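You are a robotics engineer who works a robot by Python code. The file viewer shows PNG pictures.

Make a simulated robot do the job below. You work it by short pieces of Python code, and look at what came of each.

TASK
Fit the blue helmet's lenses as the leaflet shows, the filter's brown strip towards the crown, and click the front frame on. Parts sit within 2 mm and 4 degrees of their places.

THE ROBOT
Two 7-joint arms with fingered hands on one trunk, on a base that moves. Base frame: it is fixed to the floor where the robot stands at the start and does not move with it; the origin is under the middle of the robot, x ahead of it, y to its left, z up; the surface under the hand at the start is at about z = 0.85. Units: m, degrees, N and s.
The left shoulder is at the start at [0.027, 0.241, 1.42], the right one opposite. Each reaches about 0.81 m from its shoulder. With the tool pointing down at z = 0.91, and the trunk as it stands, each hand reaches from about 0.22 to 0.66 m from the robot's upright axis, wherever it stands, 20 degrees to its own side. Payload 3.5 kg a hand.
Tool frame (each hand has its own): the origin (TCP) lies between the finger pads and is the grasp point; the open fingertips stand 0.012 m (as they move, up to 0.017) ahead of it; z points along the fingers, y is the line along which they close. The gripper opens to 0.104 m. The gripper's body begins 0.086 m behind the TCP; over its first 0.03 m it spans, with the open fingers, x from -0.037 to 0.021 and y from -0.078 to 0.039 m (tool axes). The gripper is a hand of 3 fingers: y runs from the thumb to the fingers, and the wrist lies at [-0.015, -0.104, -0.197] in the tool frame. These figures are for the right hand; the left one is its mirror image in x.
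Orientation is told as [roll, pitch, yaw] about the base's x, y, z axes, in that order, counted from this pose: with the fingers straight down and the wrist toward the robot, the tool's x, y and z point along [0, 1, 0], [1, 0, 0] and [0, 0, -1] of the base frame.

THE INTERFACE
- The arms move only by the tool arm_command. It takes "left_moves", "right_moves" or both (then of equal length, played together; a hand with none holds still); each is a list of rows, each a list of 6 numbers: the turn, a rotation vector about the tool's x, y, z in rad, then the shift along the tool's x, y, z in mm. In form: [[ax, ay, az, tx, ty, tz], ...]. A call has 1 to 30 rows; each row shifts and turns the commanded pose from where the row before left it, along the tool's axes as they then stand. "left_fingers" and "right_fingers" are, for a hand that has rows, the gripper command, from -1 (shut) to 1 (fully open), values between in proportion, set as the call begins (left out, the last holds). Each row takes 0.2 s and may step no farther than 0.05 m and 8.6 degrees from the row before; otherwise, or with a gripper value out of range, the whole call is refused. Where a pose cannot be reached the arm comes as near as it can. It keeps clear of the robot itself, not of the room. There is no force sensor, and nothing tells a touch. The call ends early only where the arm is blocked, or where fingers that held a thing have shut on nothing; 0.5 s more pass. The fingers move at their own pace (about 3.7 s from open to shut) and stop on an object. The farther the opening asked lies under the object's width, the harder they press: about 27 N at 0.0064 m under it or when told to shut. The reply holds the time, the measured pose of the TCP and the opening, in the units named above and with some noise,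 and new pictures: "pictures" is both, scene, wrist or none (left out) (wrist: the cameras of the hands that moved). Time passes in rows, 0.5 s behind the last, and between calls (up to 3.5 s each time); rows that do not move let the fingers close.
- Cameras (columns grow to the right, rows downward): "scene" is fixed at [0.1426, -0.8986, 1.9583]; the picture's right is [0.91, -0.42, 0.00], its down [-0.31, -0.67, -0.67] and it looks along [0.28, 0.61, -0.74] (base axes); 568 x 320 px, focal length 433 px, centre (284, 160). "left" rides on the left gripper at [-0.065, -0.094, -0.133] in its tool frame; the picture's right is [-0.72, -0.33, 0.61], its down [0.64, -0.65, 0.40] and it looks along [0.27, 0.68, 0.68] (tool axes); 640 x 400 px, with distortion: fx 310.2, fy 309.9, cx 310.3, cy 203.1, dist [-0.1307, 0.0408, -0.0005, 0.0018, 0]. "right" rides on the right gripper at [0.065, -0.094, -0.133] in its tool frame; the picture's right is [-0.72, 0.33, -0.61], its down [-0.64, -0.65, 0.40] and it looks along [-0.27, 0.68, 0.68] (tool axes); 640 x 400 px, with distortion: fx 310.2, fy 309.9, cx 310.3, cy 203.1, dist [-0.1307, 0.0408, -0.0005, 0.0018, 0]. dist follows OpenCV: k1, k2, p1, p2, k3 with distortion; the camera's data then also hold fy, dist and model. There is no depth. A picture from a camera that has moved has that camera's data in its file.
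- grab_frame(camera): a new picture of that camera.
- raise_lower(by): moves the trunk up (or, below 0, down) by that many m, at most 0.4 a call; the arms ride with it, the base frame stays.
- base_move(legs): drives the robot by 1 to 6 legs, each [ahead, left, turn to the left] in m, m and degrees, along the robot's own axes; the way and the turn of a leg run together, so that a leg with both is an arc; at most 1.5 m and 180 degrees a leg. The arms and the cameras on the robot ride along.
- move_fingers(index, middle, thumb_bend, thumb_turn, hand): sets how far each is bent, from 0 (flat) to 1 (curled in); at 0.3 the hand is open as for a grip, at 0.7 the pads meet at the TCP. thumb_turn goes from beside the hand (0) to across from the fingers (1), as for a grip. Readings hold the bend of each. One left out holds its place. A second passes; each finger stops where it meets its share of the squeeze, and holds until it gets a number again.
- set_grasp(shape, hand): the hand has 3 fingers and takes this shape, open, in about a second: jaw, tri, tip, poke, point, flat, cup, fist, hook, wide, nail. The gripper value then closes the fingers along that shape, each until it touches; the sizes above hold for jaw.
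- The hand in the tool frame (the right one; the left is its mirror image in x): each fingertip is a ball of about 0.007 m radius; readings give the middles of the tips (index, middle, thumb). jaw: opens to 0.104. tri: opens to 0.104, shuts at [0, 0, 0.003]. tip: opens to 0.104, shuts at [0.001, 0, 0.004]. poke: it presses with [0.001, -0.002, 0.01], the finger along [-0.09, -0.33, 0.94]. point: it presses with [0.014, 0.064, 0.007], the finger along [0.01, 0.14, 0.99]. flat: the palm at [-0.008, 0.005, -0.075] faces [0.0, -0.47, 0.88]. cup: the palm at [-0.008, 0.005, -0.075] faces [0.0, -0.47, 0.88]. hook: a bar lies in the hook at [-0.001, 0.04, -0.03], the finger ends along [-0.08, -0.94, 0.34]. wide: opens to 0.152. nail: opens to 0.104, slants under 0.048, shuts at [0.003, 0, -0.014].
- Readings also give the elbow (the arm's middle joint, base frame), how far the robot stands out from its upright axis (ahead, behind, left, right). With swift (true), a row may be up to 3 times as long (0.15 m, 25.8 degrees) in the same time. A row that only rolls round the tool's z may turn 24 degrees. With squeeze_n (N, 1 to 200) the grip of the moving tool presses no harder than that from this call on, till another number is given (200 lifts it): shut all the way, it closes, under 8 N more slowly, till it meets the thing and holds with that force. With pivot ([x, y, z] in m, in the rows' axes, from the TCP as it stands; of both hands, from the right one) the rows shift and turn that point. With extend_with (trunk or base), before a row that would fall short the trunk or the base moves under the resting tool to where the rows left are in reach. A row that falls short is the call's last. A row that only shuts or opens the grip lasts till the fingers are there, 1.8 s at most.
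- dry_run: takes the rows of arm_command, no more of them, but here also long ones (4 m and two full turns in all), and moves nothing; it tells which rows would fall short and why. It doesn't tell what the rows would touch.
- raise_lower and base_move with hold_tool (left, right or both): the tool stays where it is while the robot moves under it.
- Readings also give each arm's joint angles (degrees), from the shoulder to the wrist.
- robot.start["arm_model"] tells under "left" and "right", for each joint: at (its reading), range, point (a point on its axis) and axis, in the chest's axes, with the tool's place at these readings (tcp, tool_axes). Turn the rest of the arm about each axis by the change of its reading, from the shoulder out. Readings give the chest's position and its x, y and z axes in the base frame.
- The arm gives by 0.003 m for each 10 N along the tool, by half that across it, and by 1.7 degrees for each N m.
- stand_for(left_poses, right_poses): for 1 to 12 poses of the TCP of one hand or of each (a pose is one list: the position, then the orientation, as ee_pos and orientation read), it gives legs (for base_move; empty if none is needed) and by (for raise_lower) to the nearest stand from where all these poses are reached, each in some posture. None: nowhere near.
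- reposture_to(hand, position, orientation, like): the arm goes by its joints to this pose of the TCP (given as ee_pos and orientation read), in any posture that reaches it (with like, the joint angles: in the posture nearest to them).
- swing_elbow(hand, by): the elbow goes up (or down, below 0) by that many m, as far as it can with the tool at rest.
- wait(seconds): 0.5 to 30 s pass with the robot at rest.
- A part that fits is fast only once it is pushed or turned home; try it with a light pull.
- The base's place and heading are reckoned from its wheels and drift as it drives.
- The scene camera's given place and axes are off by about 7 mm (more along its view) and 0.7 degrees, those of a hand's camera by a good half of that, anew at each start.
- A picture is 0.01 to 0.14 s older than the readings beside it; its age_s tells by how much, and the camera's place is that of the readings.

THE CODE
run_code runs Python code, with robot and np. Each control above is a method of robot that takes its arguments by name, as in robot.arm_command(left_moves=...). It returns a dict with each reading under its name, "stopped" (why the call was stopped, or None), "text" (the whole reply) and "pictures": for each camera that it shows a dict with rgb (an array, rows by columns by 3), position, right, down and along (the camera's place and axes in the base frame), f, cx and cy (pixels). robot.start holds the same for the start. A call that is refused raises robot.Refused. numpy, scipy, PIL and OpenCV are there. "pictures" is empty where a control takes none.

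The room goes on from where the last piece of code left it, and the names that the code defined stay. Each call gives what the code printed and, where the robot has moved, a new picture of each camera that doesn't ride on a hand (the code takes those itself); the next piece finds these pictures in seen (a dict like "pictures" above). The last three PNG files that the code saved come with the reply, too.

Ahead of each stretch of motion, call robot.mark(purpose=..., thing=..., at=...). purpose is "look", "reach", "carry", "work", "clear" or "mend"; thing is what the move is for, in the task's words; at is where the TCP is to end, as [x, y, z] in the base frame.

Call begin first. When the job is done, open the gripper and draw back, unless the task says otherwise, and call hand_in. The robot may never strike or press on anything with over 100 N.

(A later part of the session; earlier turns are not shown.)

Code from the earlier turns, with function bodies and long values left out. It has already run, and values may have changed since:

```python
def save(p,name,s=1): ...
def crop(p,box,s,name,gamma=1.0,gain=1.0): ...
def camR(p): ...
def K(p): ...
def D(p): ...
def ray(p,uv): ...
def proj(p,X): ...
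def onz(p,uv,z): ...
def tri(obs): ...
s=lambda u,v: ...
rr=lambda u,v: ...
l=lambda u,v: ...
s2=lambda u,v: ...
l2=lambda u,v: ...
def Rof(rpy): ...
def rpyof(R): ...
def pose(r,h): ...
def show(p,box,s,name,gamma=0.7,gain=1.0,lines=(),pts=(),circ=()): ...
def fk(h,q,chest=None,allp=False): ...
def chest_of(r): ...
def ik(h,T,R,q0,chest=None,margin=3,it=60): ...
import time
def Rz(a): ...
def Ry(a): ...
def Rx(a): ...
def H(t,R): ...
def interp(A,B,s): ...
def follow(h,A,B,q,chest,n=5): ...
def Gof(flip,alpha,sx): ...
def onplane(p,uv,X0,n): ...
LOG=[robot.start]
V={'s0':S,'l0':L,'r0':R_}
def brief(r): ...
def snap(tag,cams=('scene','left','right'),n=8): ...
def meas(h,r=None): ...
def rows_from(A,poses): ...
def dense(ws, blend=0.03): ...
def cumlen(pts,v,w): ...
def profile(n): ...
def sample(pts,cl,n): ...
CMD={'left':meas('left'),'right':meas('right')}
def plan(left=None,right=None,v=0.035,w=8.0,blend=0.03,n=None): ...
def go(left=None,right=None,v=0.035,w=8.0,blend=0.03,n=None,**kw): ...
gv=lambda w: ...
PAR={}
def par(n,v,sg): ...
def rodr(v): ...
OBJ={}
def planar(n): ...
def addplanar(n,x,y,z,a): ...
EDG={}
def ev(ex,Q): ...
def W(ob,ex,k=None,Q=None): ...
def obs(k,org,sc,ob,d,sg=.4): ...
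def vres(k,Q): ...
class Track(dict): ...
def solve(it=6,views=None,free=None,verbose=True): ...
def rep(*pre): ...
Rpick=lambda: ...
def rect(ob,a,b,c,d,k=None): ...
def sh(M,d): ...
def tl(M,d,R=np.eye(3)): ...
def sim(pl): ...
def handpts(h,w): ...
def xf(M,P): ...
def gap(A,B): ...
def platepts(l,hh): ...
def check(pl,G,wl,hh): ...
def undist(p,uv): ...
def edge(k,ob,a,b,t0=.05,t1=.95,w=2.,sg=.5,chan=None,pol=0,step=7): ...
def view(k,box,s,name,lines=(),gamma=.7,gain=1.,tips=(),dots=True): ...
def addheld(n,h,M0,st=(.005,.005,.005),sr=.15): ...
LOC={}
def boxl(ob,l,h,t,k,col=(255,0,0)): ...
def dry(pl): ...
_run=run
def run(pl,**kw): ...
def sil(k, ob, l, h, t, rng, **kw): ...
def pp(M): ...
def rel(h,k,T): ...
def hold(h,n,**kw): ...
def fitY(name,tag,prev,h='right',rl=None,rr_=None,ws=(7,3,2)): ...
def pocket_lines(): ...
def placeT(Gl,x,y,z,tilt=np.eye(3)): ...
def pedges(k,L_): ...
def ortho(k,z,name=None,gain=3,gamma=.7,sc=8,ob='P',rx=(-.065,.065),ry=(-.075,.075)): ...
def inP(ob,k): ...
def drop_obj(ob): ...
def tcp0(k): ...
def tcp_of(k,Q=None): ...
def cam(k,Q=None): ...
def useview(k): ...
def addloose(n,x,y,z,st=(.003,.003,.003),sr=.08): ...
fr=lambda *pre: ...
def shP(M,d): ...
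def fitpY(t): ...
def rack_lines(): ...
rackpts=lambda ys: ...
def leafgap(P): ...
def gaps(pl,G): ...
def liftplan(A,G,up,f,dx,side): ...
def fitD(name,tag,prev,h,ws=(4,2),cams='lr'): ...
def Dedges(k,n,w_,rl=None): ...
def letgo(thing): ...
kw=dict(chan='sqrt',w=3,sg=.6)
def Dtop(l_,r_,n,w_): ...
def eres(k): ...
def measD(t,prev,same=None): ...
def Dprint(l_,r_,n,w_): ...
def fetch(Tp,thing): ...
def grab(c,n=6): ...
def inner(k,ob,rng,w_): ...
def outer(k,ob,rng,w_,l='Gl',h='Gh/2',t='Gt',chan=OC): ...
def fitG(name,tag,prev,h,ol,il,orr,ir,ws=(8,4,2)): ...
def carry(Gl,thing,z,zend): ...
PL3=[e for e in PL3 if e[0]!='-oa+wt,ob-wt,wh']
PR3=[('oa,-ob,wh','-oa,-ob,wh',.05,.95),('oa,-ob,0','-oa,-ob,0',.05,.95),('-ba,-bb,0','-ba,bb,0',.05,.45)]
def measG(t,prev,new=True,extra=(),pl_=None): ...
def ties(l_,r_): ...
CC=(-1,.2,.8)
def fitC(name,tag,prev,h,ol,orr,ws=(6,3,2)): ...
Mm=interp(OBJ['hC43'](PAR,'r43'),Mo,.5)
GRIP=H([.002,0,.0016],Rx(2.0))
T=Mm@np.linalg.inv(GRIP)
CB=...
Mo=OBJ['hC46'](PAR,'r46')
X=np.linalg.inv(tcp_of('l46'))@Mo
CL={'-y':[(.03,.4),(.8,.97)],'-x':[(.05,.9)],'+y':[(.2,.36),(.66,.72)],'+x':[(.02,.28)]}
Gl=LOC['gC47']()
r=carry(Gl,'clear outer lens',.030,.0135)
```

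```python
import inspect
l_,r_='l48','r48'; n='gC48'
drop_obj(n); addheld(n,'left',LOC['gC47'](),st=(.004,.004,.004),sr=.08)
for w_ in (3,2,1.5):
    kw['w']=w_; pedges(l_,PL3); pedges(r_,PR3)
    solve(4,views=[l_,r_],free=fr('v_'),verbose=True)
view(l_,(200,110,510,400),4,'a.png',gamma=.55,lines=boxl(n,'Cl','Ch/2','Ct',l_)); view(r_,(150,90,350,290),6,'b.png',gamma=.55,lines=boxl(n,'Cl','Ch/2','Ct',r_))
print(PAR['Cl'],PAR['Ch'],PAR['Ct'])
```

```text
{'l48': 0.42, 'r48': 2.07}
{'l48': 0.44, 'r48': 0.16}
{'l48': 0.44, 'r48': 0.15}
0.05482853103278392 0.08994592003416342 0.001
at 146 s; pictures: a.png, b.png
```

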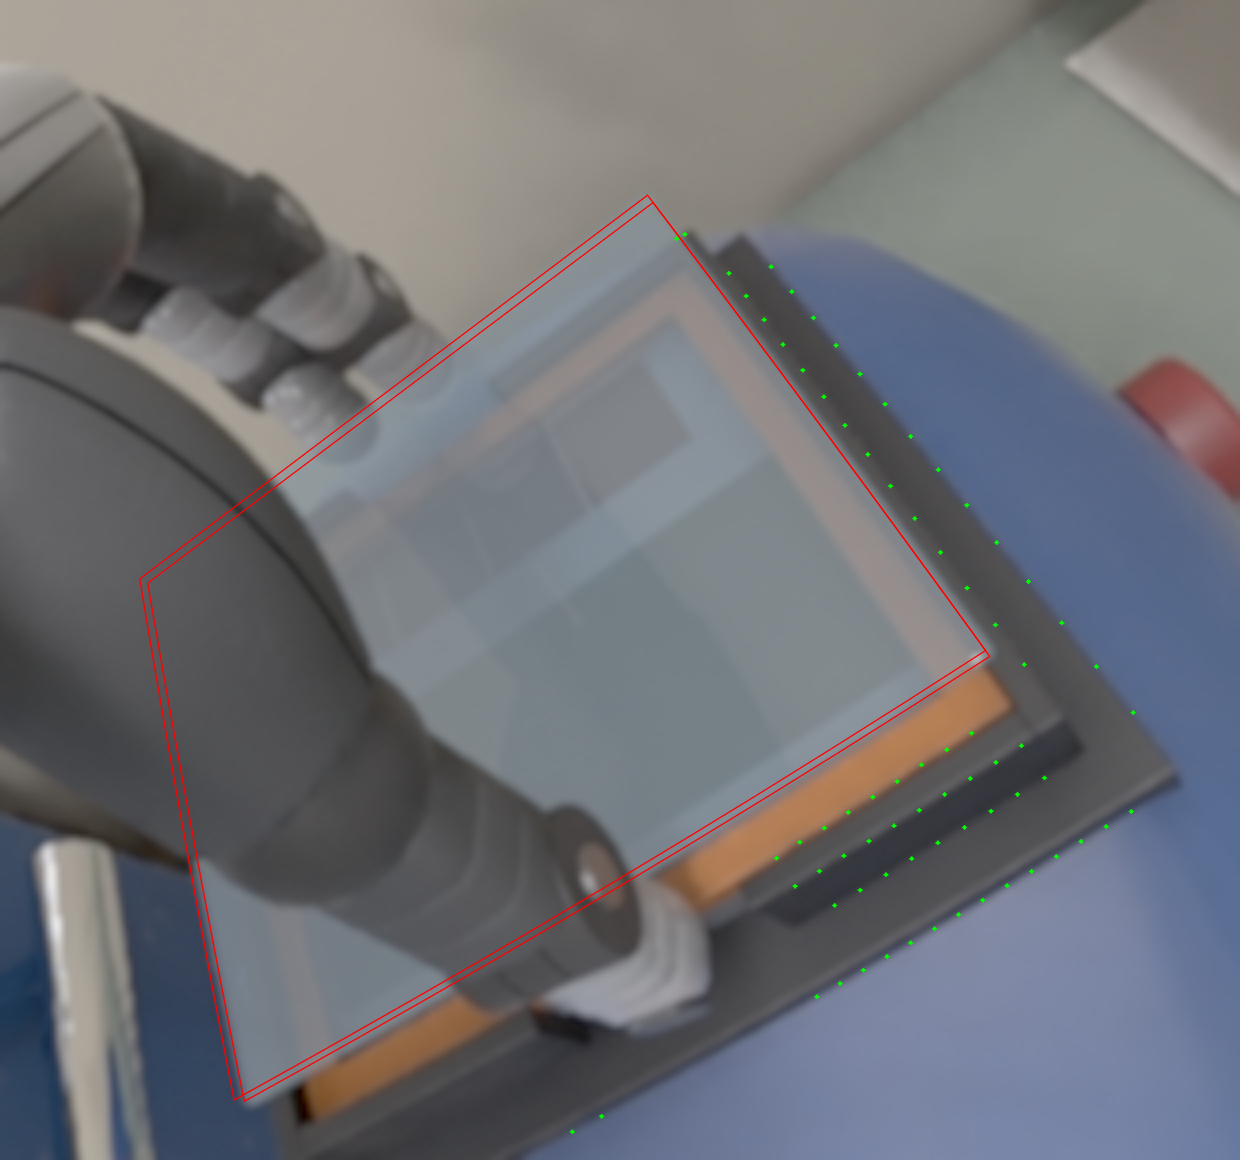

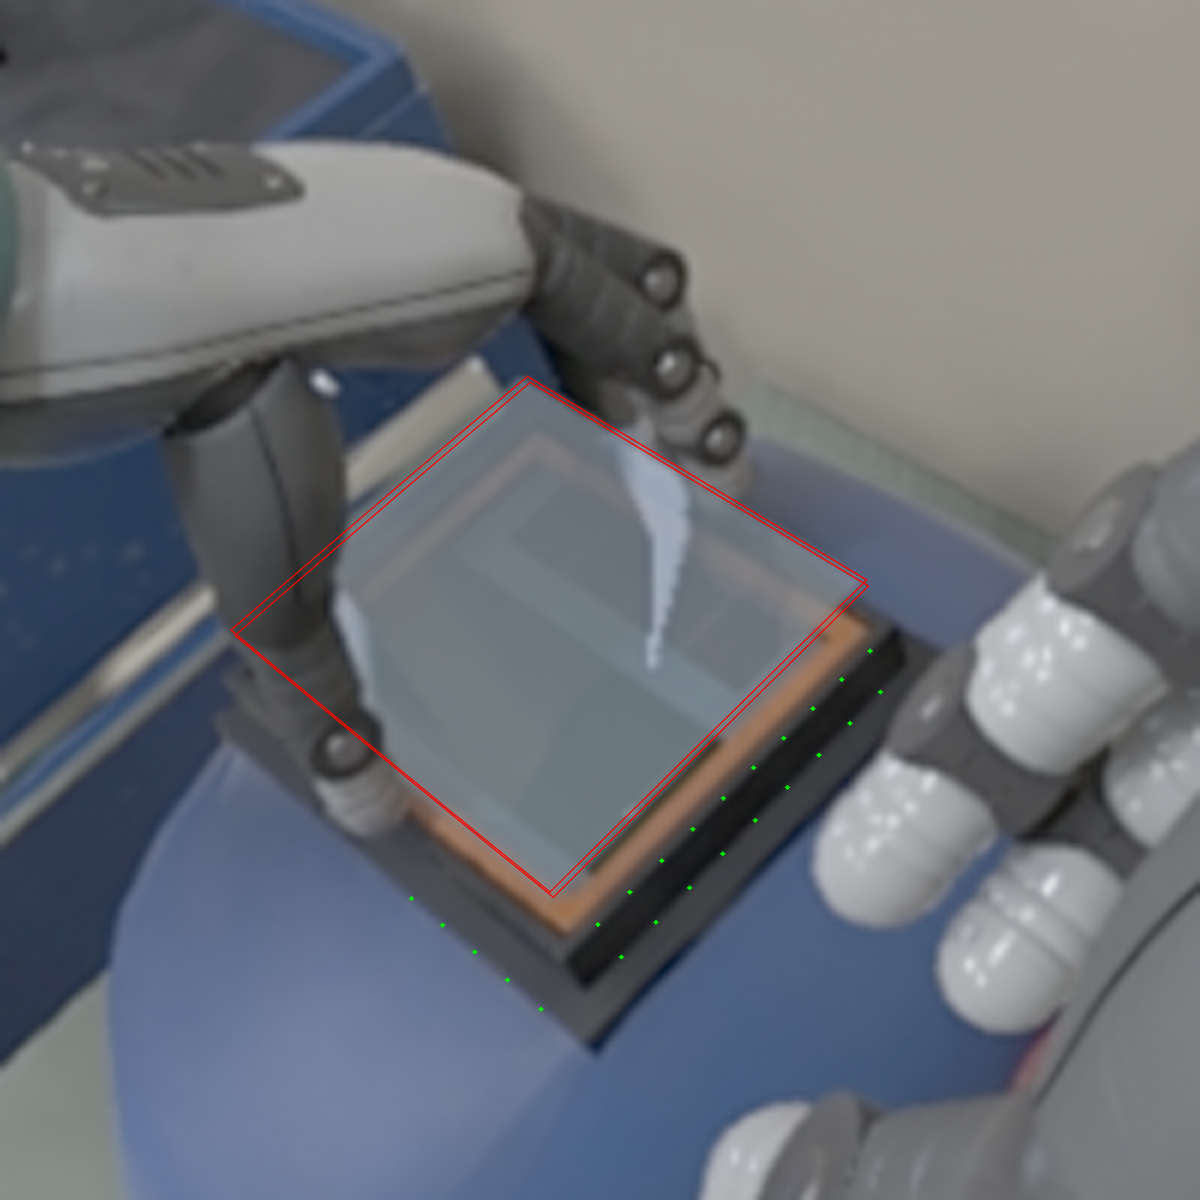

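```python
BL=(0,0,1); GRN=(0,1,0)
LC=[('-y',[(0.03, 0.4), (0.8, 0.97)],BL),('-x',[(.05,.9)],BL),('+y',[(0.03, 0.36), (0.66, 0.72)],CC),('+x',[(.02,.28)],(.5,.5,0))]
RC=[('-y',[(0.03, 0.35)],BL),('-x',[(.03,.97)],BL),('+y',[(0.03, 0.25), (0.75, 0.97)],GRN),('+x',[(.88,.97)],(.5,.5,0)),]
def measC(t,prev,new=True,extra=(),pl_=None,pr_=None,lc=None,rc=None,ws=(3,2,1.5)):
    if new: snap(t,('left','right'))
    l_,r_=f'l{t}',f'r{t}';useview(l_);useview(r_); n=f'gC{t}'; drop_obj(n)
    addheld(n,'left',prev,st=(.004,.004,.004),sr=.08)
    for w_ in ws:
        kw['w']=min(w_,2); pedges(l_,pl_ or PL3); pedges(r_,pr_ or PR3)
        for k,L_ in ((l_,lc or LC),(r_,rc or RC)):
            for s,rg,ch in L_: outer(k,n,{s:rg},w_,'Cl','Ch/2','Ct',ch)
        solve(4,views=[l_,r_],free=fr('v_',n+'_',*extra),verbose=w_==ws[-1])
    print(pp(LOC[n]()),'in pocket',pp(inP(n,l_))); rep('v_'+l_,'v_'+r_,'Cl','Ch','Ct')
    view(l_,(200,110,510,400),4,'a.png',gamma=.55); view(r_,(170,120,340,290),6,'b.png',gamma=.55)
    return n
n=measC(48,LOC['gC47'](),new=False)
eres('l48'); eres('r48')
```

```text
{'l48': 0.4, 'r48': 0.39}
[ 1.1 -0.4  0. ] mm [1.51 4.93 0.06] deg in pocket [ 1.  -2.3 28.9] mm [-0.3  -0.53  0.18] deg
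Ch=89.9±0.2  Cl=54.8±0.1  Ct=1.0±0.0  v_l480=0.9±0.1  v_l481=-0.6±0.1  v_l482=-0.4±0.3  v_l483=0.5±1.2  v_l484=-0.1±1.1  v_l485=-0.2±1.0  v_r480=-0.4±0.3  v_r481=-0.0±0.4  v_r482=0.1±0.5  v_r483=0.0±1.1  v_r484=0.4±1.1  v_r485=0.3±1.1
l48 ('P', '[(-ba,-bb,0),(ba,-bb,0)]') [ 0.5  0.4  0.4  0.3  0.2  0.2  0.2  0.1  0.2  0.1 -0.  -0.  -0.  -0. ]
l48 ('P', '[(-oa,-ob,wh),(-oa,-nw,wh)]') [ 0.2  0.1  0.1  0.1  0.1  0.1  0.1  0.2  0.1 -0. ]
l48 ('P', '[(-oa,-ob,0),(-oa,-nw,0)]') [0.1 0.1 0.1 0.1 0.3 0.3 0.2 0.2 0.2]
l48 ('P', '[(-oa,-ob,wh),(oa,-ob,wh)]') [-0.7 -0.5 -0.7 -0.6 -0.5 -0.4 -0.1 -0.2  0.  -0.2 -0.2 -0.   0.1  0.2]
l48 ('P', '[(oa,-ob,wh),(oa,-ob+wt,wh)]') [0.3 0.6]
l48 ('P', '[(-ba,-bb,0),(-ba,bb,0)]') [-0.6 -0.3 -0.2 -0.2 -0.2 -0.1 -0.2 -0.1 -0.1 -0.2 -0.1 -0.2 -0.2 -0.2]
l48 ('P', '[(-ba,-bb,0 ),(-ba,bb,0)]') [-0.3 -0.3]
l48 ('P', '[(-oa+wt,-ob+wt,wh),(-oa+wt,-nw,wh)]') [ 0.3  0.2  0.3  0.1 -0.1 -0.1 -0.2 -0.1 -0.5]
l48 ('gC48', '[(-Cl,-Ch/2,Ct),(Cl,-Ch/2,Ct)]') [ 0.1  0.1  0.1 -0.   0.1  0.1  0.1  0.   0.   0.  -0.1 -0.2]
l48 ('gC48', '[(-Cl,-Ch/2,Ct ),(Cl,-Ch/2,Ct)]') [ 0.1  0.1 -0.1 -0.2]
l48 ('gC48', '[(-Cl,-Ch/2,-Ct),(-Cl,Ch/2,-Ct)]') [-0.  -0.  -0.  -0.  -0.  -0.  -0.  -0.  -0.  -0.   0.1  0.1  0.1 -0.1]
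l48 ('gC48', '[(-Cl,Ch/2,-Ct),(Cl,Ch/2,-Ct)]') [-0.2 -0.2 -0.1 -0.1 -0.1  0.   0.   0. ]
l48 ('gC48', '[(-Cl,Ch/2,-Ct ),(Cl,Ch/2,-Ct)]') [0.3 0.2]
l48 ('gC48', '[(Cl,-Ch/2,-Ct),(Cl,Ch/2,-Ct)]') [ 0.2  0.1  0.1 -0.  -0.1 -0. ]
r48 ('P', '[(oa,-ob,wh),(-oa,-ob,wh)]') [-0.2 -0.1 -0.2 -0.1 -0.1 -0.1 -0.1 -0.1  0.   0. ]
r48 ('P', '[(oa,-ob,0),(-oa,-ob,0)]') [-0.1 -0.1  0.  -0.1  0.  -0.1  0.  -0.1  0. ]
r48 ('P', '[(-ba,-bb,0),(-ba,bb,0)]') [0.3 0.4 0.3 0.3 0.3]
r48 ('gC48', '[(-Cl,-Ch/2,Ct),(Cl,-Ch/2,Ct)]') [-0.2  0.  -0.3]
r48 ('gC48', '[(-Cl,-Ch/2,Ct),(-Cl,Ch/2,Ct)]') [ 0.   0.  -0.1 -0.1 -0.1  0.   0.1 -0.3 -0.6]
r48 ('gC48', '[(-Cl,Ch/2,-Ct),(Cl,Ch/2,-Ct)]') [-0.4 -0.2]
r48 ('gC48', '[(-Cl,Ch/2,-Ct ),(Cl,Ch/2,-Ct)]') [0.1 0.1]
r48 ('gC48', '[(Cl,-Ch/2,-Ct),(Cl,Ch/2,-Ct)]') [ 0.3 -0.4]
at 146 s; pictures: a.png, b.png
```

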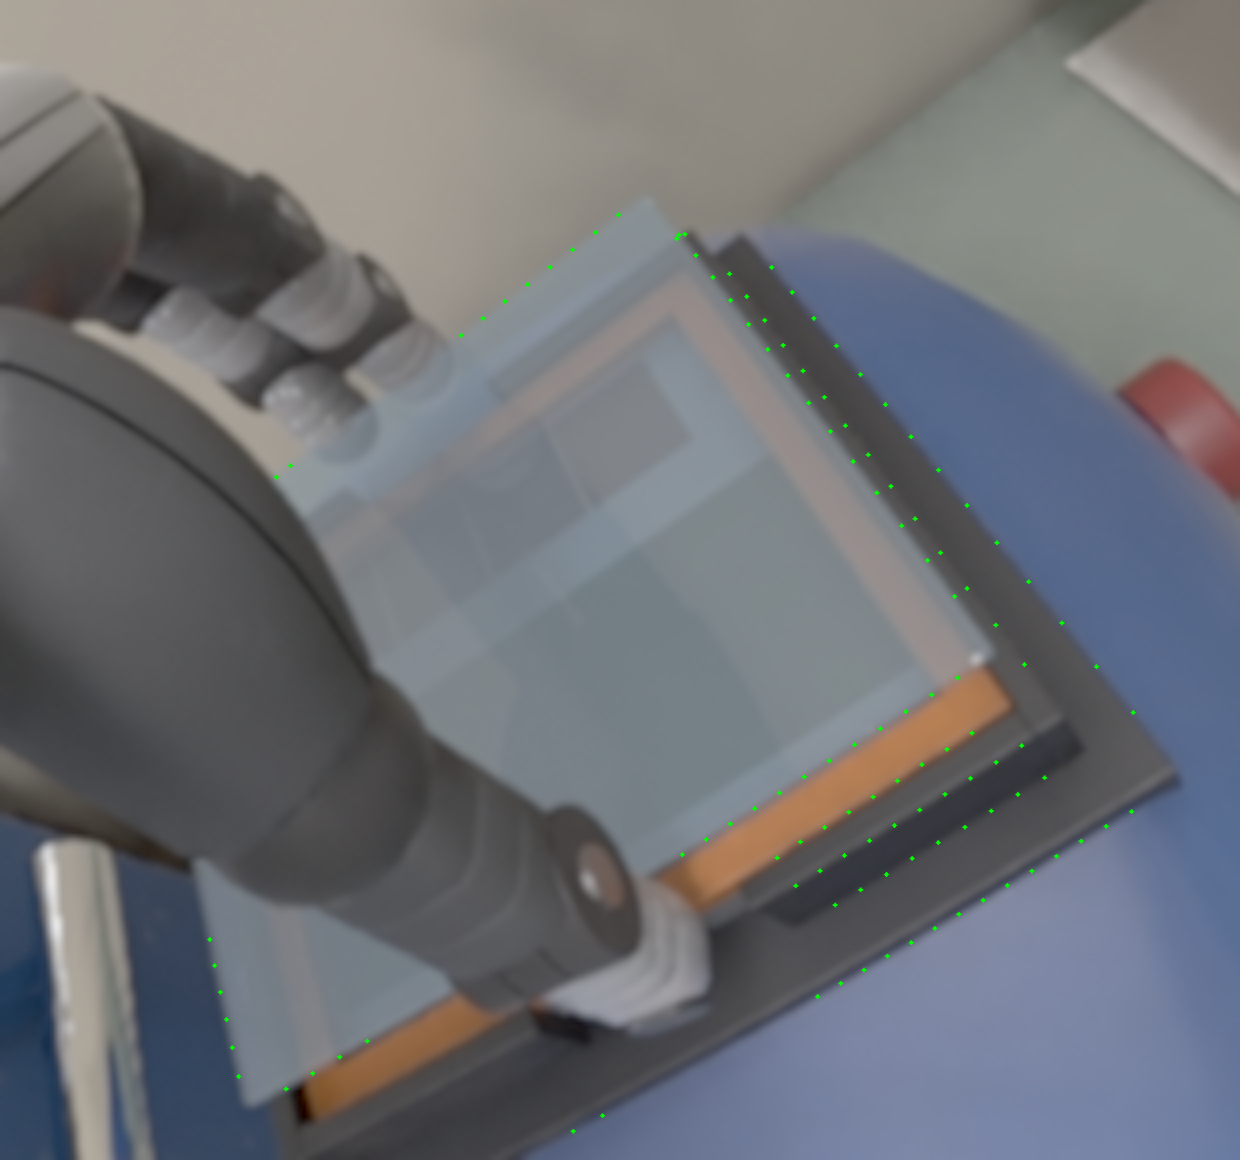

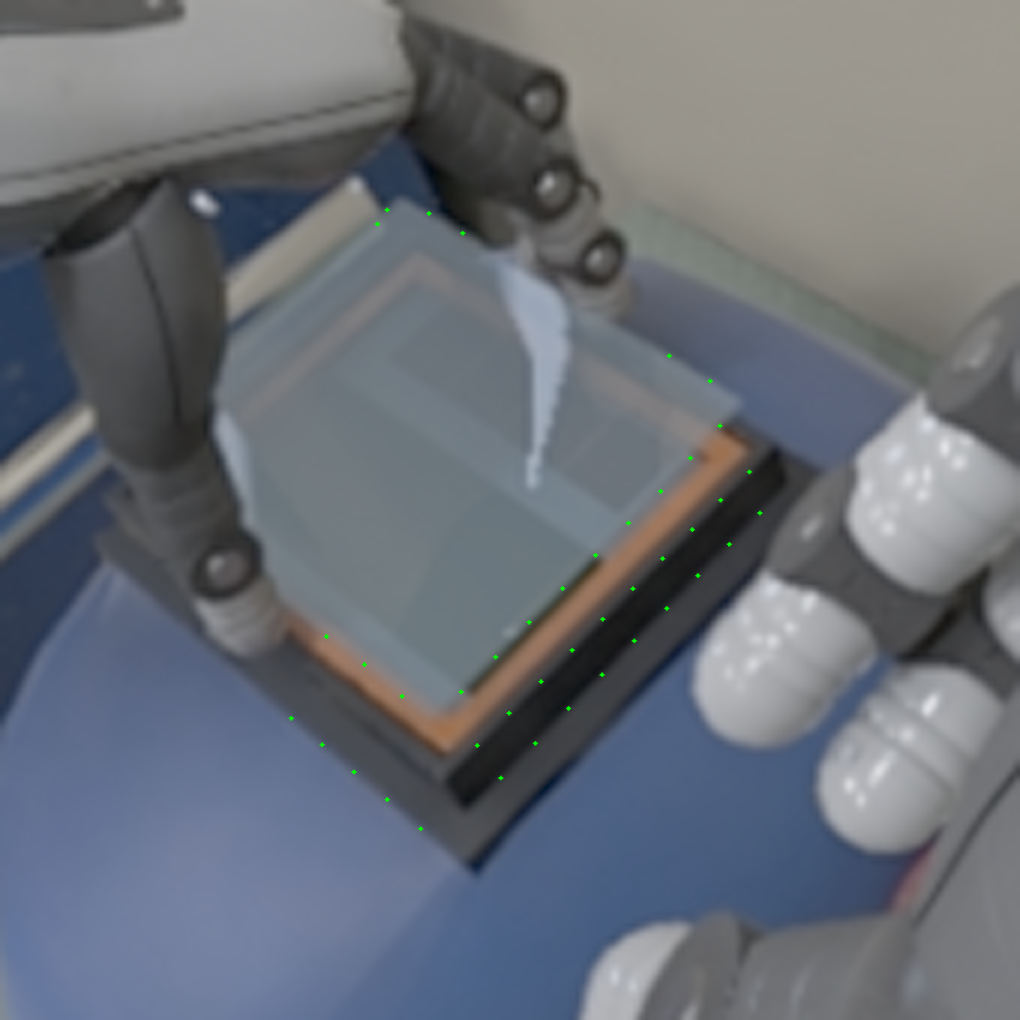

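```python
Gl=LOC['gC48']()
Pm=OBJ['P'](PAR,None); Pi=np.linalg.inv(Pm)
T=placeT(Gl,0.0001,0.0003,.013)
print([np.round((Pi@T@np.r_[x,1])[:3]*1000,1) for x in V['l48']['rd']['left_fingertips']])
for k in sorted([k for k in V if k[0]=='l' and k[1:].isdigit()],key=lambda s:int(s[1:])):
    if 25<=int(k[1:])<=41:
        try: print(k,[np.round((Pi@tcp_of(k)@np.r_[x,1])[:3]*1000,1) for x in V[k]['rd']['left_fingertips']])
        except Exception as e: print(k,e)
```

```text
[array([50.8, -7.3, 11.2]), array([50.7, 10.3,  9.2]), array([-50.9,  -1.7,   7.3])]
l25 [array([50.5, -8. , 32.4]), array([50.5,  9.3, 31.5]), array([-49.4,   0.3,  33.4])]
l26 [array([49. , -7.7, 20.6]), array([49. ,  9.6, 19.8]), array([-50.9,   0.6,  19.7])]
l27 [array([50. , -9.1, 16.2]), array([50. ,  8.2, 15.4]), array([-49.9,  -0.8,  15.4])]
l28 [array([50. , -7.5, 15.6]), array([50. ,  9.7, 14.8]), array([-49.9,   0.8,  14.6])]
l29 [array([57.2, -7.8, 10.7]), array([57.8,  9.9,  9.4]), array([-55. ,   0.8,   9.7])]
l30 [array([-25.2, -68. , 152. ]), array([-23.4, -51.8, 158.9]), array([-123.1,  -33.1,   98.5])]
l32 [array([ -92.9, -161. ,  186.5]), array([ -94.6, -148.7,  199.2]), array([-143.9,  -88.2,  110.5])]
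l33 [array([ -94.1, -160.8,  185.6]), array([ -95.8, -148.5,  198.2]), array([-145. ,  -88.2,  109.4])]
l34 [array([ -93.2, -160.9,  186.3]), array([ -94.9, -148.6,  199. ]), array([-144.2,  -88.2,  110.3])]
l35 [array([ -67.9, -150.6,  177.7]), array([ -68. , -139.8,  191.3]), array([-116.7,  -77.6,  104.4])]
l36 [array([ -69. , -147.3,  172.3]), array([ -71.3, -135.1,  186. ]), array([-112.6,  -81.6,  109.3])]
l37 [array([ -69.2, -146.6,  172. ]), array([ -71.4, -134.4,  185.8]), array([-112.7,  -81. ,  109. ])]
l38 [array([50.2, -9.7, 30. ]), array([50.6,  8.8, 30.5]), array([-50.6,  -5.4,  27.9])]
l39 [array([50. , -8.7, 15.2]), array([50.4,  9.8, 15.9]), array([-50.8,  -4.4,  12.6])]
l40 [array([51.2, -7.2,  9.3]), array([51.5, 11.3, 10.1]), array([-48.8,  -5.3,   6.5])]
l41 [array([57.8, -6.5, 10.9]), array([56.8, 10.8,  9. ]), array([-55.7,  -4.2,   5.7])]
at 146 s; pictures: none, as the robot has not moved
```

```python
T1=rel('left','l48',placeT(Gl,0.0002,-0.0003,.0178))
robot.mark(purpose='carry',thing='clear outer lens',at=[float(x) for x in placeT(Gl,0,0,.013)[:3,3]])
A=CMD['left']
mid=shP(T1,[0,0,.005])
r=run({'left':[interp(A,mid,.4),mid,shP(T1,[0,0,.0015]),T1]})
n=measC(49,Gl)
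```

```text
4 rows: every row is in reach
t 146.5 stopped None
left [0.5857, 0.1597, 0.9931] [-4.9, -1.6, 12.9] w 0.0895 bend [0.37, 0.37, 0.35, 0.98] q [41.4, 16.5, -36.7, 84.8, 10.2, -77.5, 48.2]
    tips [[-0.0063, 0.0503, 0.0038], [0.0114, 0.0501, 0.0043], [-0.0004, -0.0515, 0.0045]]
right [0.5708, -0.0326, 1.1335] [45.1, 11.8, 35.2] w 0.0213 bend [0.61, 0.62, 0.62, 1.0] q [69.3, 4.8, -27.2, 40.7, 71.9, -85.6, 2.2]
    tips [[0.0059, 0.0178, 0.0041], [-0.0106, 0.018, 0.0032], [-0.0001, -0.0191, 0.0032]]
left err mm [ 0.8 -2.3 -0.8] deg [ 0.23 -0.16 -0.07]
{'l49': 0.86, 'r49': 1.02}
[ 1.2 -0.1  0. ] mm [ 0.81  5.23 -0.02] deg in pocket [-0.8 -0.3 17.9] mm [ 0.29 -0.83  0.31] deg
Ch=89.9±0.2  Cl=54.8±0.1  Ct=1.0±0.0  v_l490=-0.1±0.1  v_l491=0.2±0.1  v_l492=-0.1±0.3  v_l493=0.4±1.2  v_l494=-1.0±1.2  v_l495=0.5±1.0  v_r490=-0.5±0.3  v_r491=0.2±0.4  v_r492=-0.1±0.5  v_r493=-0.2±1.1  v_r494=0.5±1.1  v_r495=0.3±1.1
at 147 s; pictures: scene, a.png, b.png
```

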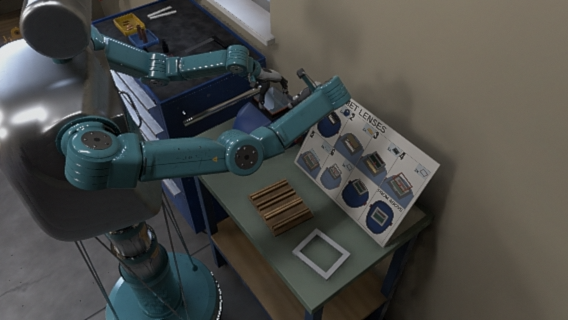

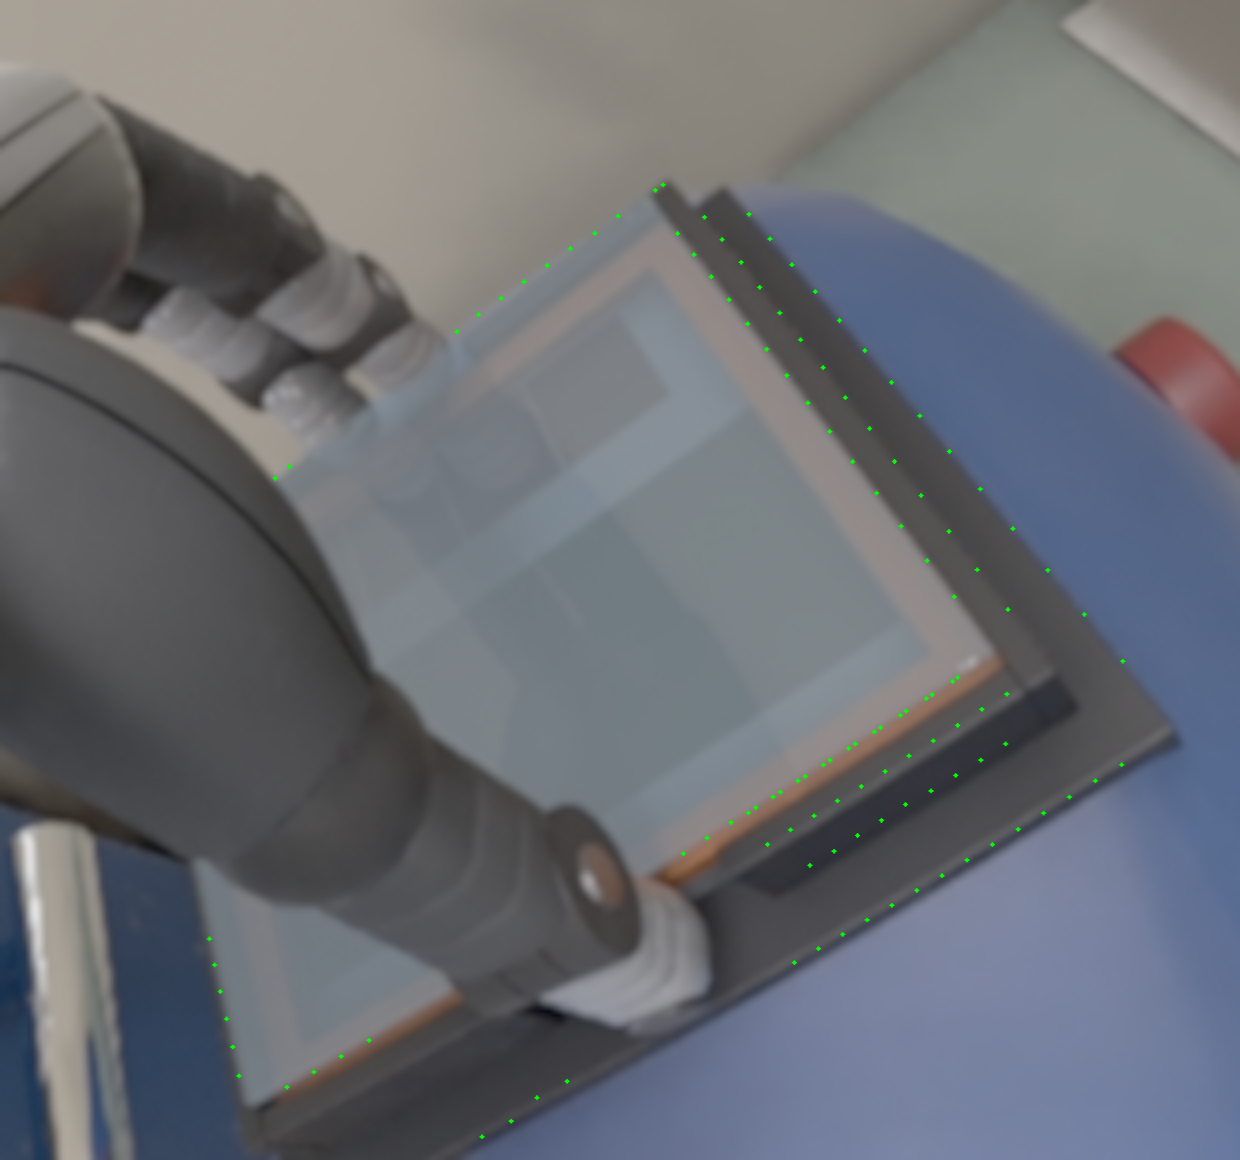

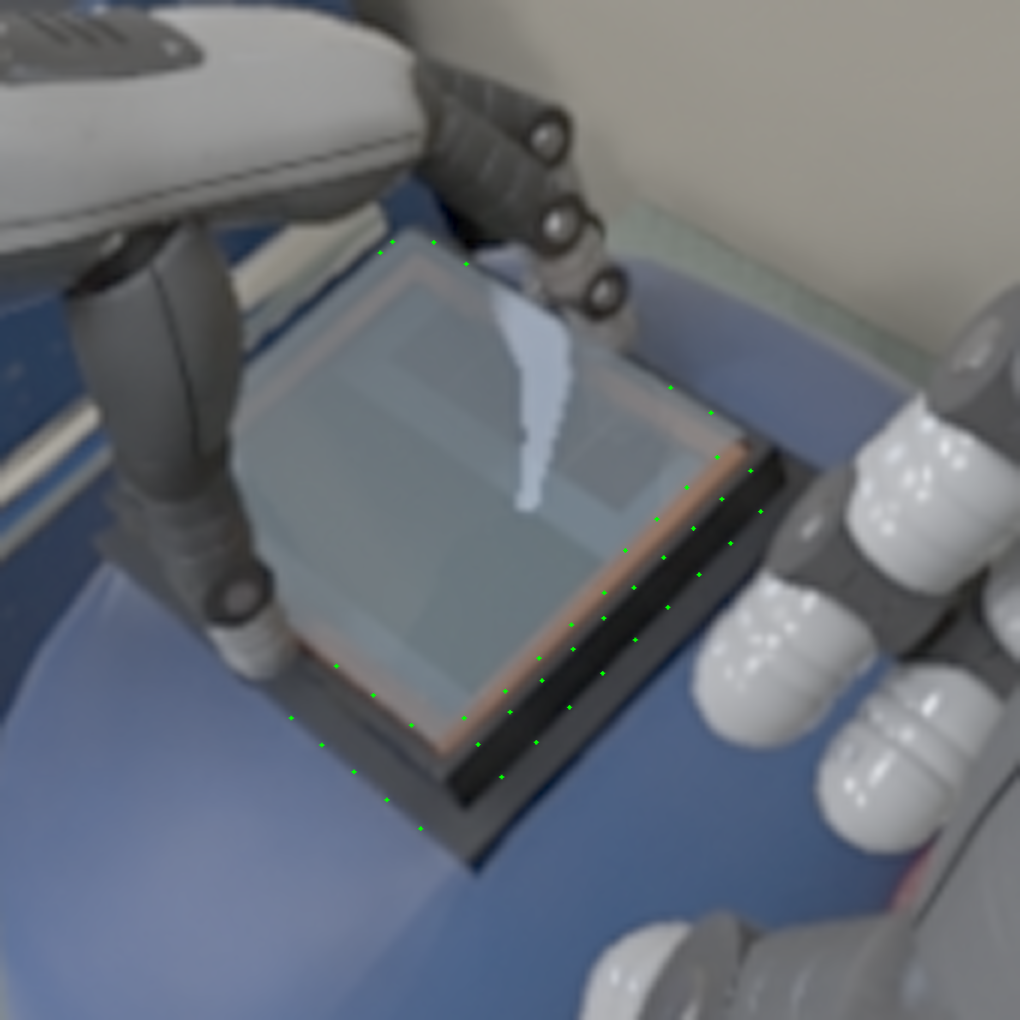

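```python
PL4=PL3[:-1]
EDG['l49'].pop(('P','[(-oa+wt,-ob+wt,wh),(-oa+wt,-nw,wh)]'),None)
B2=(-.3,0,1)
LC=[('-y',[(0.03, 0.4), (0.8, 0.97)],B2),('-x',[(.05,.9)],BL),('+y',[(0.03, 0.36), (0.66, 0.72)],CC),('+x',[(.02,.28)],(.5,.5,0))]
RC=[('-y',[(0.03, 0.35)],B2),('-x',[(.03,.97)],B2),('+y',[(0.03, 0.25), (0.75, 0.97)],GRN),('+x',[(.55,.97)],(.0,.5,.5)),]
n=measC(49,Gl,new=False,pl_=PL4)
eres('l49'); eres('r49')
```

```text
{'l49': 0.83, 'r49': 0.36}
[ 1.1 -0.3 -0.2] mm [1.13 4.67 0.16] deg in pocket [-1.1 -0.3 18.8] mm [-0.27 -0.52  0.06] deg
Ch=89.9±0.2  Cl=54.8±0.1  Ct=1.0±0.0  v_l490=-0.2±0.1  v_l491=0.3±0.1  v_l492=0.6±0.3  v_l493=0.5±1.2  v_l494=-0.9±1.2  v_l495=-0.4±0.9  v_r490=-0.6±0.3  v_r491=0.0±0.4  v_r492=-0.2±0.5  v_r493=-0.2±1.1  v_r494=0.4±1.1  v_r495=0.4±1.1
l49 ('P', '[(-ba,-bb,0),(ba,-bb,0)]') [ 0.5  0.4  0.3  0.2  0.1  0.2  0.1  0.1  0.   0.   0.   0.  -0.1 -0.1]
l49 ('P', '[(-oa,-ob,wh),(-oa,-nw,wh)]') [0.2 0.4 0.4 0.3 0.4 0.3 0.3 0.5 0.3 0.5 0.4]
l49 ('P', '[(-oa,-ob,0),(-oa,-nw,0)]') [0.9 0.9 0.9 1.  1.5 1.3 1.1 0.8 1. ]
l49 ('P', '[(-oa,-ob,wh),(oa,-ob,wh)]') [-0.9 -0.8 -0.6 -0.5 -0.5 -0.3 -0.3  0.  -0.1  0.1  0.1  0.4  0.3  0.3]
l49 ('P', '[(oa,-ob,wh),(oa,-ob+wt,wh)]') [-0.9 -0.8]
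l49 ('P', '[(-ba,-bb,0),(-ba,bb,0)]') [-0.7 -0.6 -0.6 -0.4 -0.5 -0.5 -0.5 -0.5 -0.4 -0.5 -0.5 -0.5 -0.4 -0.4]
l49 ('P', '[(-ba,-bb,0 ),(-ba,bb,0)]') [-0.6 -0.6 -0.6 -0.6]
l49 ('gC49', '[(-Cl,-Ch/2,Ct),(Cl,-Ch/2,Ct)]') [ 0.  -0.1  0.   0.   0.   0.   0.   0.   0.   0.  -0.1 -0.3]
l49 ('gC49', '[(-Cl,-Ch/2,Ct ),(Cl,-Ch/2,Ct)]') [0.1 0.1 0.1 0.1]
l49 ('gC49', '[(-Cl,-Ch/2,-Ct),(-Cl,Ch/2,-Ct)]') [ 0.2  0.1  0.1  0.1  0.1  0.   0.   0.   0.  -0.1  0.  -0.1 -0.1 -0.1]
l49 ('gC49', '[(-Cl,Ch/2,-Ct),(Cl,Ch/2,-Ct)]') [-1.2 -1.  -0.4 -0.1  0.2  0.4  0.7  0.6]
l49 ('gC49', '[(-Cl,Ch/2,-Ct ),(Cl,Ch/2,-Ct)]') [-0.3 -0.4]
l49 ('gC49', '[(Cl,-Ch/2,-Ct),(Cl,Ch/2,-Ct)]') [ 0.2  0.1  0.   0.  -0.1  0. ]
r49 ('P', '[(oa,-ob,wh),(-oa,-ob,wh)]') [-0.2 -0.1 -0.2 -0.2 -0.2 -0.2 -0.2 -0.1 -0.1 -0.1]
r49 ('P', '[(oa,-ob,0),(-oa,-ob,0)]') [-0.1 -0.1 -0.1 -0.1 -0.1 -0.1 -0.1 -0.2 -0.1]
r49 ('P', '[(-ba,-bb,0),(-ba,bb,0)]') [ 0.   0.   0.  -0.1  0. ]
r49 ('gC49', '[(-Cl,-Ch/2,Ct),(Cl,-Ch/2,Ct)]') [ 0.1 -0.  -0. ]
r49 ('gC49', '[(-Cl,-Ch/2,Ct),(-Cl,Ch/2,Ct)]') [-0.1  0.   0.1 -0.  -0.1 -0.4 -0.4 -0.5 -0.4]
r49 ('gC49', '[(-Cl,Ch/2,-Ct),(Cl,Ch/2,-Ct)]') [-0.1 -0. ]
r49 ('gC49', '[(-Cl,Ch/2,-Ct ),(Cl,Ch/2,-Ct)]') [0.2 0.5]
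r49 ('gC49', '[(Cl,-Ch/2,-Ct),(Cl,Ch/2,-Ct)]') [-0. -0. -0.]
at 147 s; pictures: a.png, b.png
```

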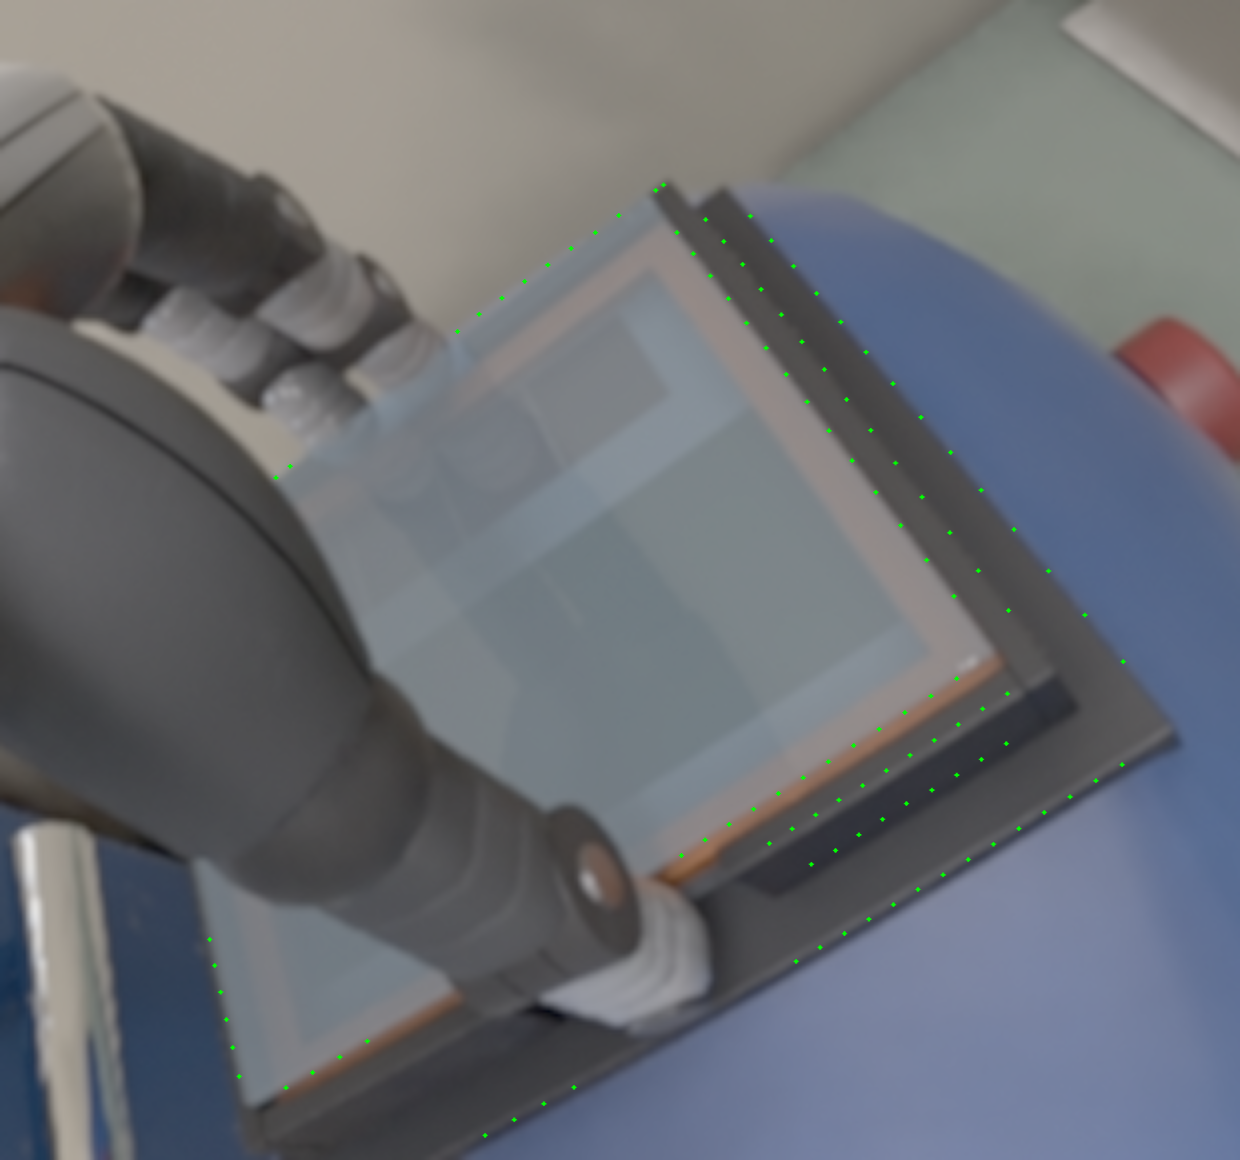

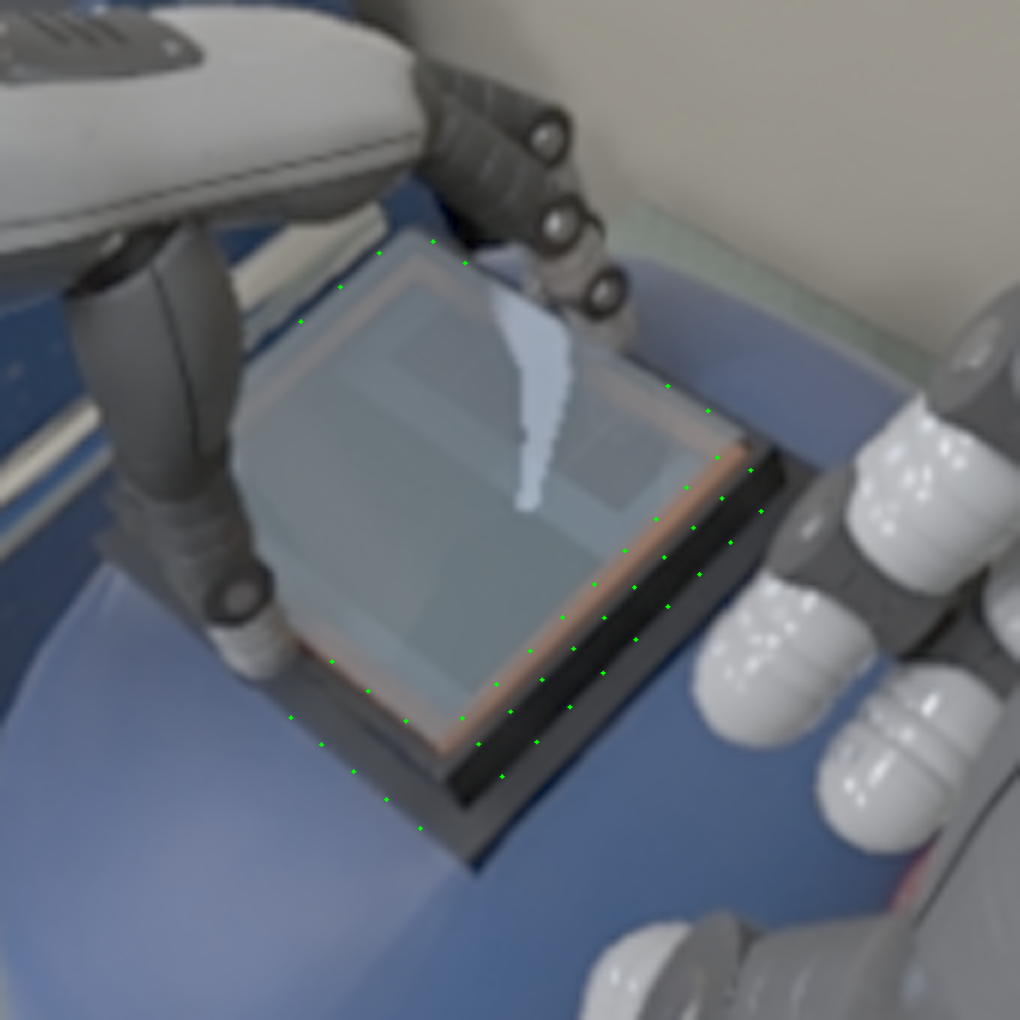

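```python
A=CMD['left']
T2=shP(A,[.0008,.0003,-.0027])
r=run({'left':[interp(A,T2,.6),T2]})
n=measC(50,Gl,pl_=PL4)
eres('l50')
```

```text
2 rows: every row is in reach
t 147.2 stopped None
left [0.5855, 0.161, 0.9925] [-5.0, -1.7, 12.9] w 0.0895 bend [0.37, 0.37, 0.35, 0.98] q [41.3, 16.5, -36.8, 84.3, 10.1, -76.9, 48.2]
    tips [[-0.0074, 0.0502, 0.0043], [0.0127, 0.0505, 0.0037], [0.0003, -0.052, 0.0032]]
right [0.5706, -0.0327, 1.1336] [45.1, 11.8, 35.2] w 0.0213 bend [0.61, 0.62, 0.62, 1.0] q [69.3, 4.8, -27.2, 40.7, 71.9, -85.6, 2.2]
    tips [[0.0059, 0.0178, 0.0041], [-0.0106, 0.018, 0.0032], [-0.0001, -0.0191, 0.0032]]
left err mm [-0.1 -1.4  1.3] deg [ 0.16 -0.28 -0.07]
{'l50': 0.56, 'r50': 0.58}
[ 1.  -0.5 -0.3] mm [1.9  3.01 0.71] deg in pocket [ 0.6 -0.1 16.7] mm [-1.95  0.11 -0.59] deg
Ch=89.9±0.2  Cl=54.8±0.1  Ct=1.0±0.0  v_r50=-0.6±0.3  v_l50=0.1±0.4  v_l500=0.8±0.1  v_l501=-0.2±0.1  v_l502=-0.9±0.3  v_l503=0.4±1.2  v_l504=-0.2±1.2  v_l505=-0.6±0.9  v_r500=-0.1±0.3  v_r501=-0.2±0.4  v_r502=0.3±0.5  v_r503=0.4±1.1  v_r504=0.1±1.1  v_r505=0.0±1.1
l50 ('P', '[(-ba,-bb,0),(ba,-bb,0)]') [ 0.5  0.4  0.3  0.2  0.2  0.1  0.1  0.1 -0.   0.1 -0.  -0.1 -0.  -0. ]
l50 ('P', '[(-oa,-ob,wh),(-oa,-nw,wh)]') [0.3 0.2 0.3 0.2 0.3 0.3 0.2 0.3 0.2 0.2 0.3]
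l50 ('P', '[(-oa,-ob,0),(-oa,-nw,0)]') [0.3 0.2 0.2 0.3 0.2 0.2 0.3 0.3 0.4 0.2]
l50 ('P', '[(-oa,-ob,wh),(oa,-ob,wh)]') [-0.7 -0.9 -0.6 -0.2 -0.4 -0.5 -0.4 -0.2 -0.  -0.   0.1  0.3  0.2  0.2]
l50 ('P', '[(oa,-ob,wh),(oa,-ob+wt,wh)]') [0.6 0.8]
l50 ('P', '[(-ba,-bb,0),(-ba,bb,0)]') [-0.8 -0.5 -0.5 -0.4 -0.3 -0.4 -0.3 -0.4 -0.3 -0.3 -0.3 -0.3 -0.3 -0.3]
l50 ('P', '[(-ba,-bb,0 ),(-ba,bb,0)]') [-0.6 -0.6 -0.6 -0.6]
l50 ('gC50', '[(-Cl,-Ch/2,Ct),(Cl,-Ch/2,Ct)]') [-0.1 -0.1  0.   0.   0.  -0.  -0.   0.1  0.1  0.1 -0.  -0.2]
l50 ('gC50', '[(-Cl,-Ch/2,Ct ),(Cl,-Ch/2,Ct)]') [0.2 0.2 0.2 0.2]
l50 ('gC50', '[(-Cl,-Ch/2,-Ct),(-Cl,Ch/2,-Ct)]') [ 0.5  0.3  0.2  0.2  0.1  0.1  0.  -0.  -0.  -0.1 -0.1  0.  -0.1  0. ]
l50 ('gC50', '[(-Cl,Ch/2,-Ct),(Cl,Ch/2,-Ct)]') [-0.5 -0.4 -0.2 -0.   0.4 -0.  -0.2]
l50 ('gC50', '[(-Cl,Ch/2,-Ct ),(Cl,Ch/2,-Ct)]') [0.8 0.8]
l50 ('gC50', '[(Cl,-Ch/2,-Ct),(Cl,Ch/2,-Ct)]') [ 0.2  0.2  0.2  0.1 -0. ]
l50 ('gC50', '[(-Cl,-Ch/2,Ct),(-Cl,Ch/2,Ct)]') [ 0.2  0.1  0.   0.  -0.1 -0.1 -0.2 -0.1 -0.2 -0.2 -0.2 -0.1 -0.2 -0.1]
at 147 s; pictures: scene, a.png, b.png
```

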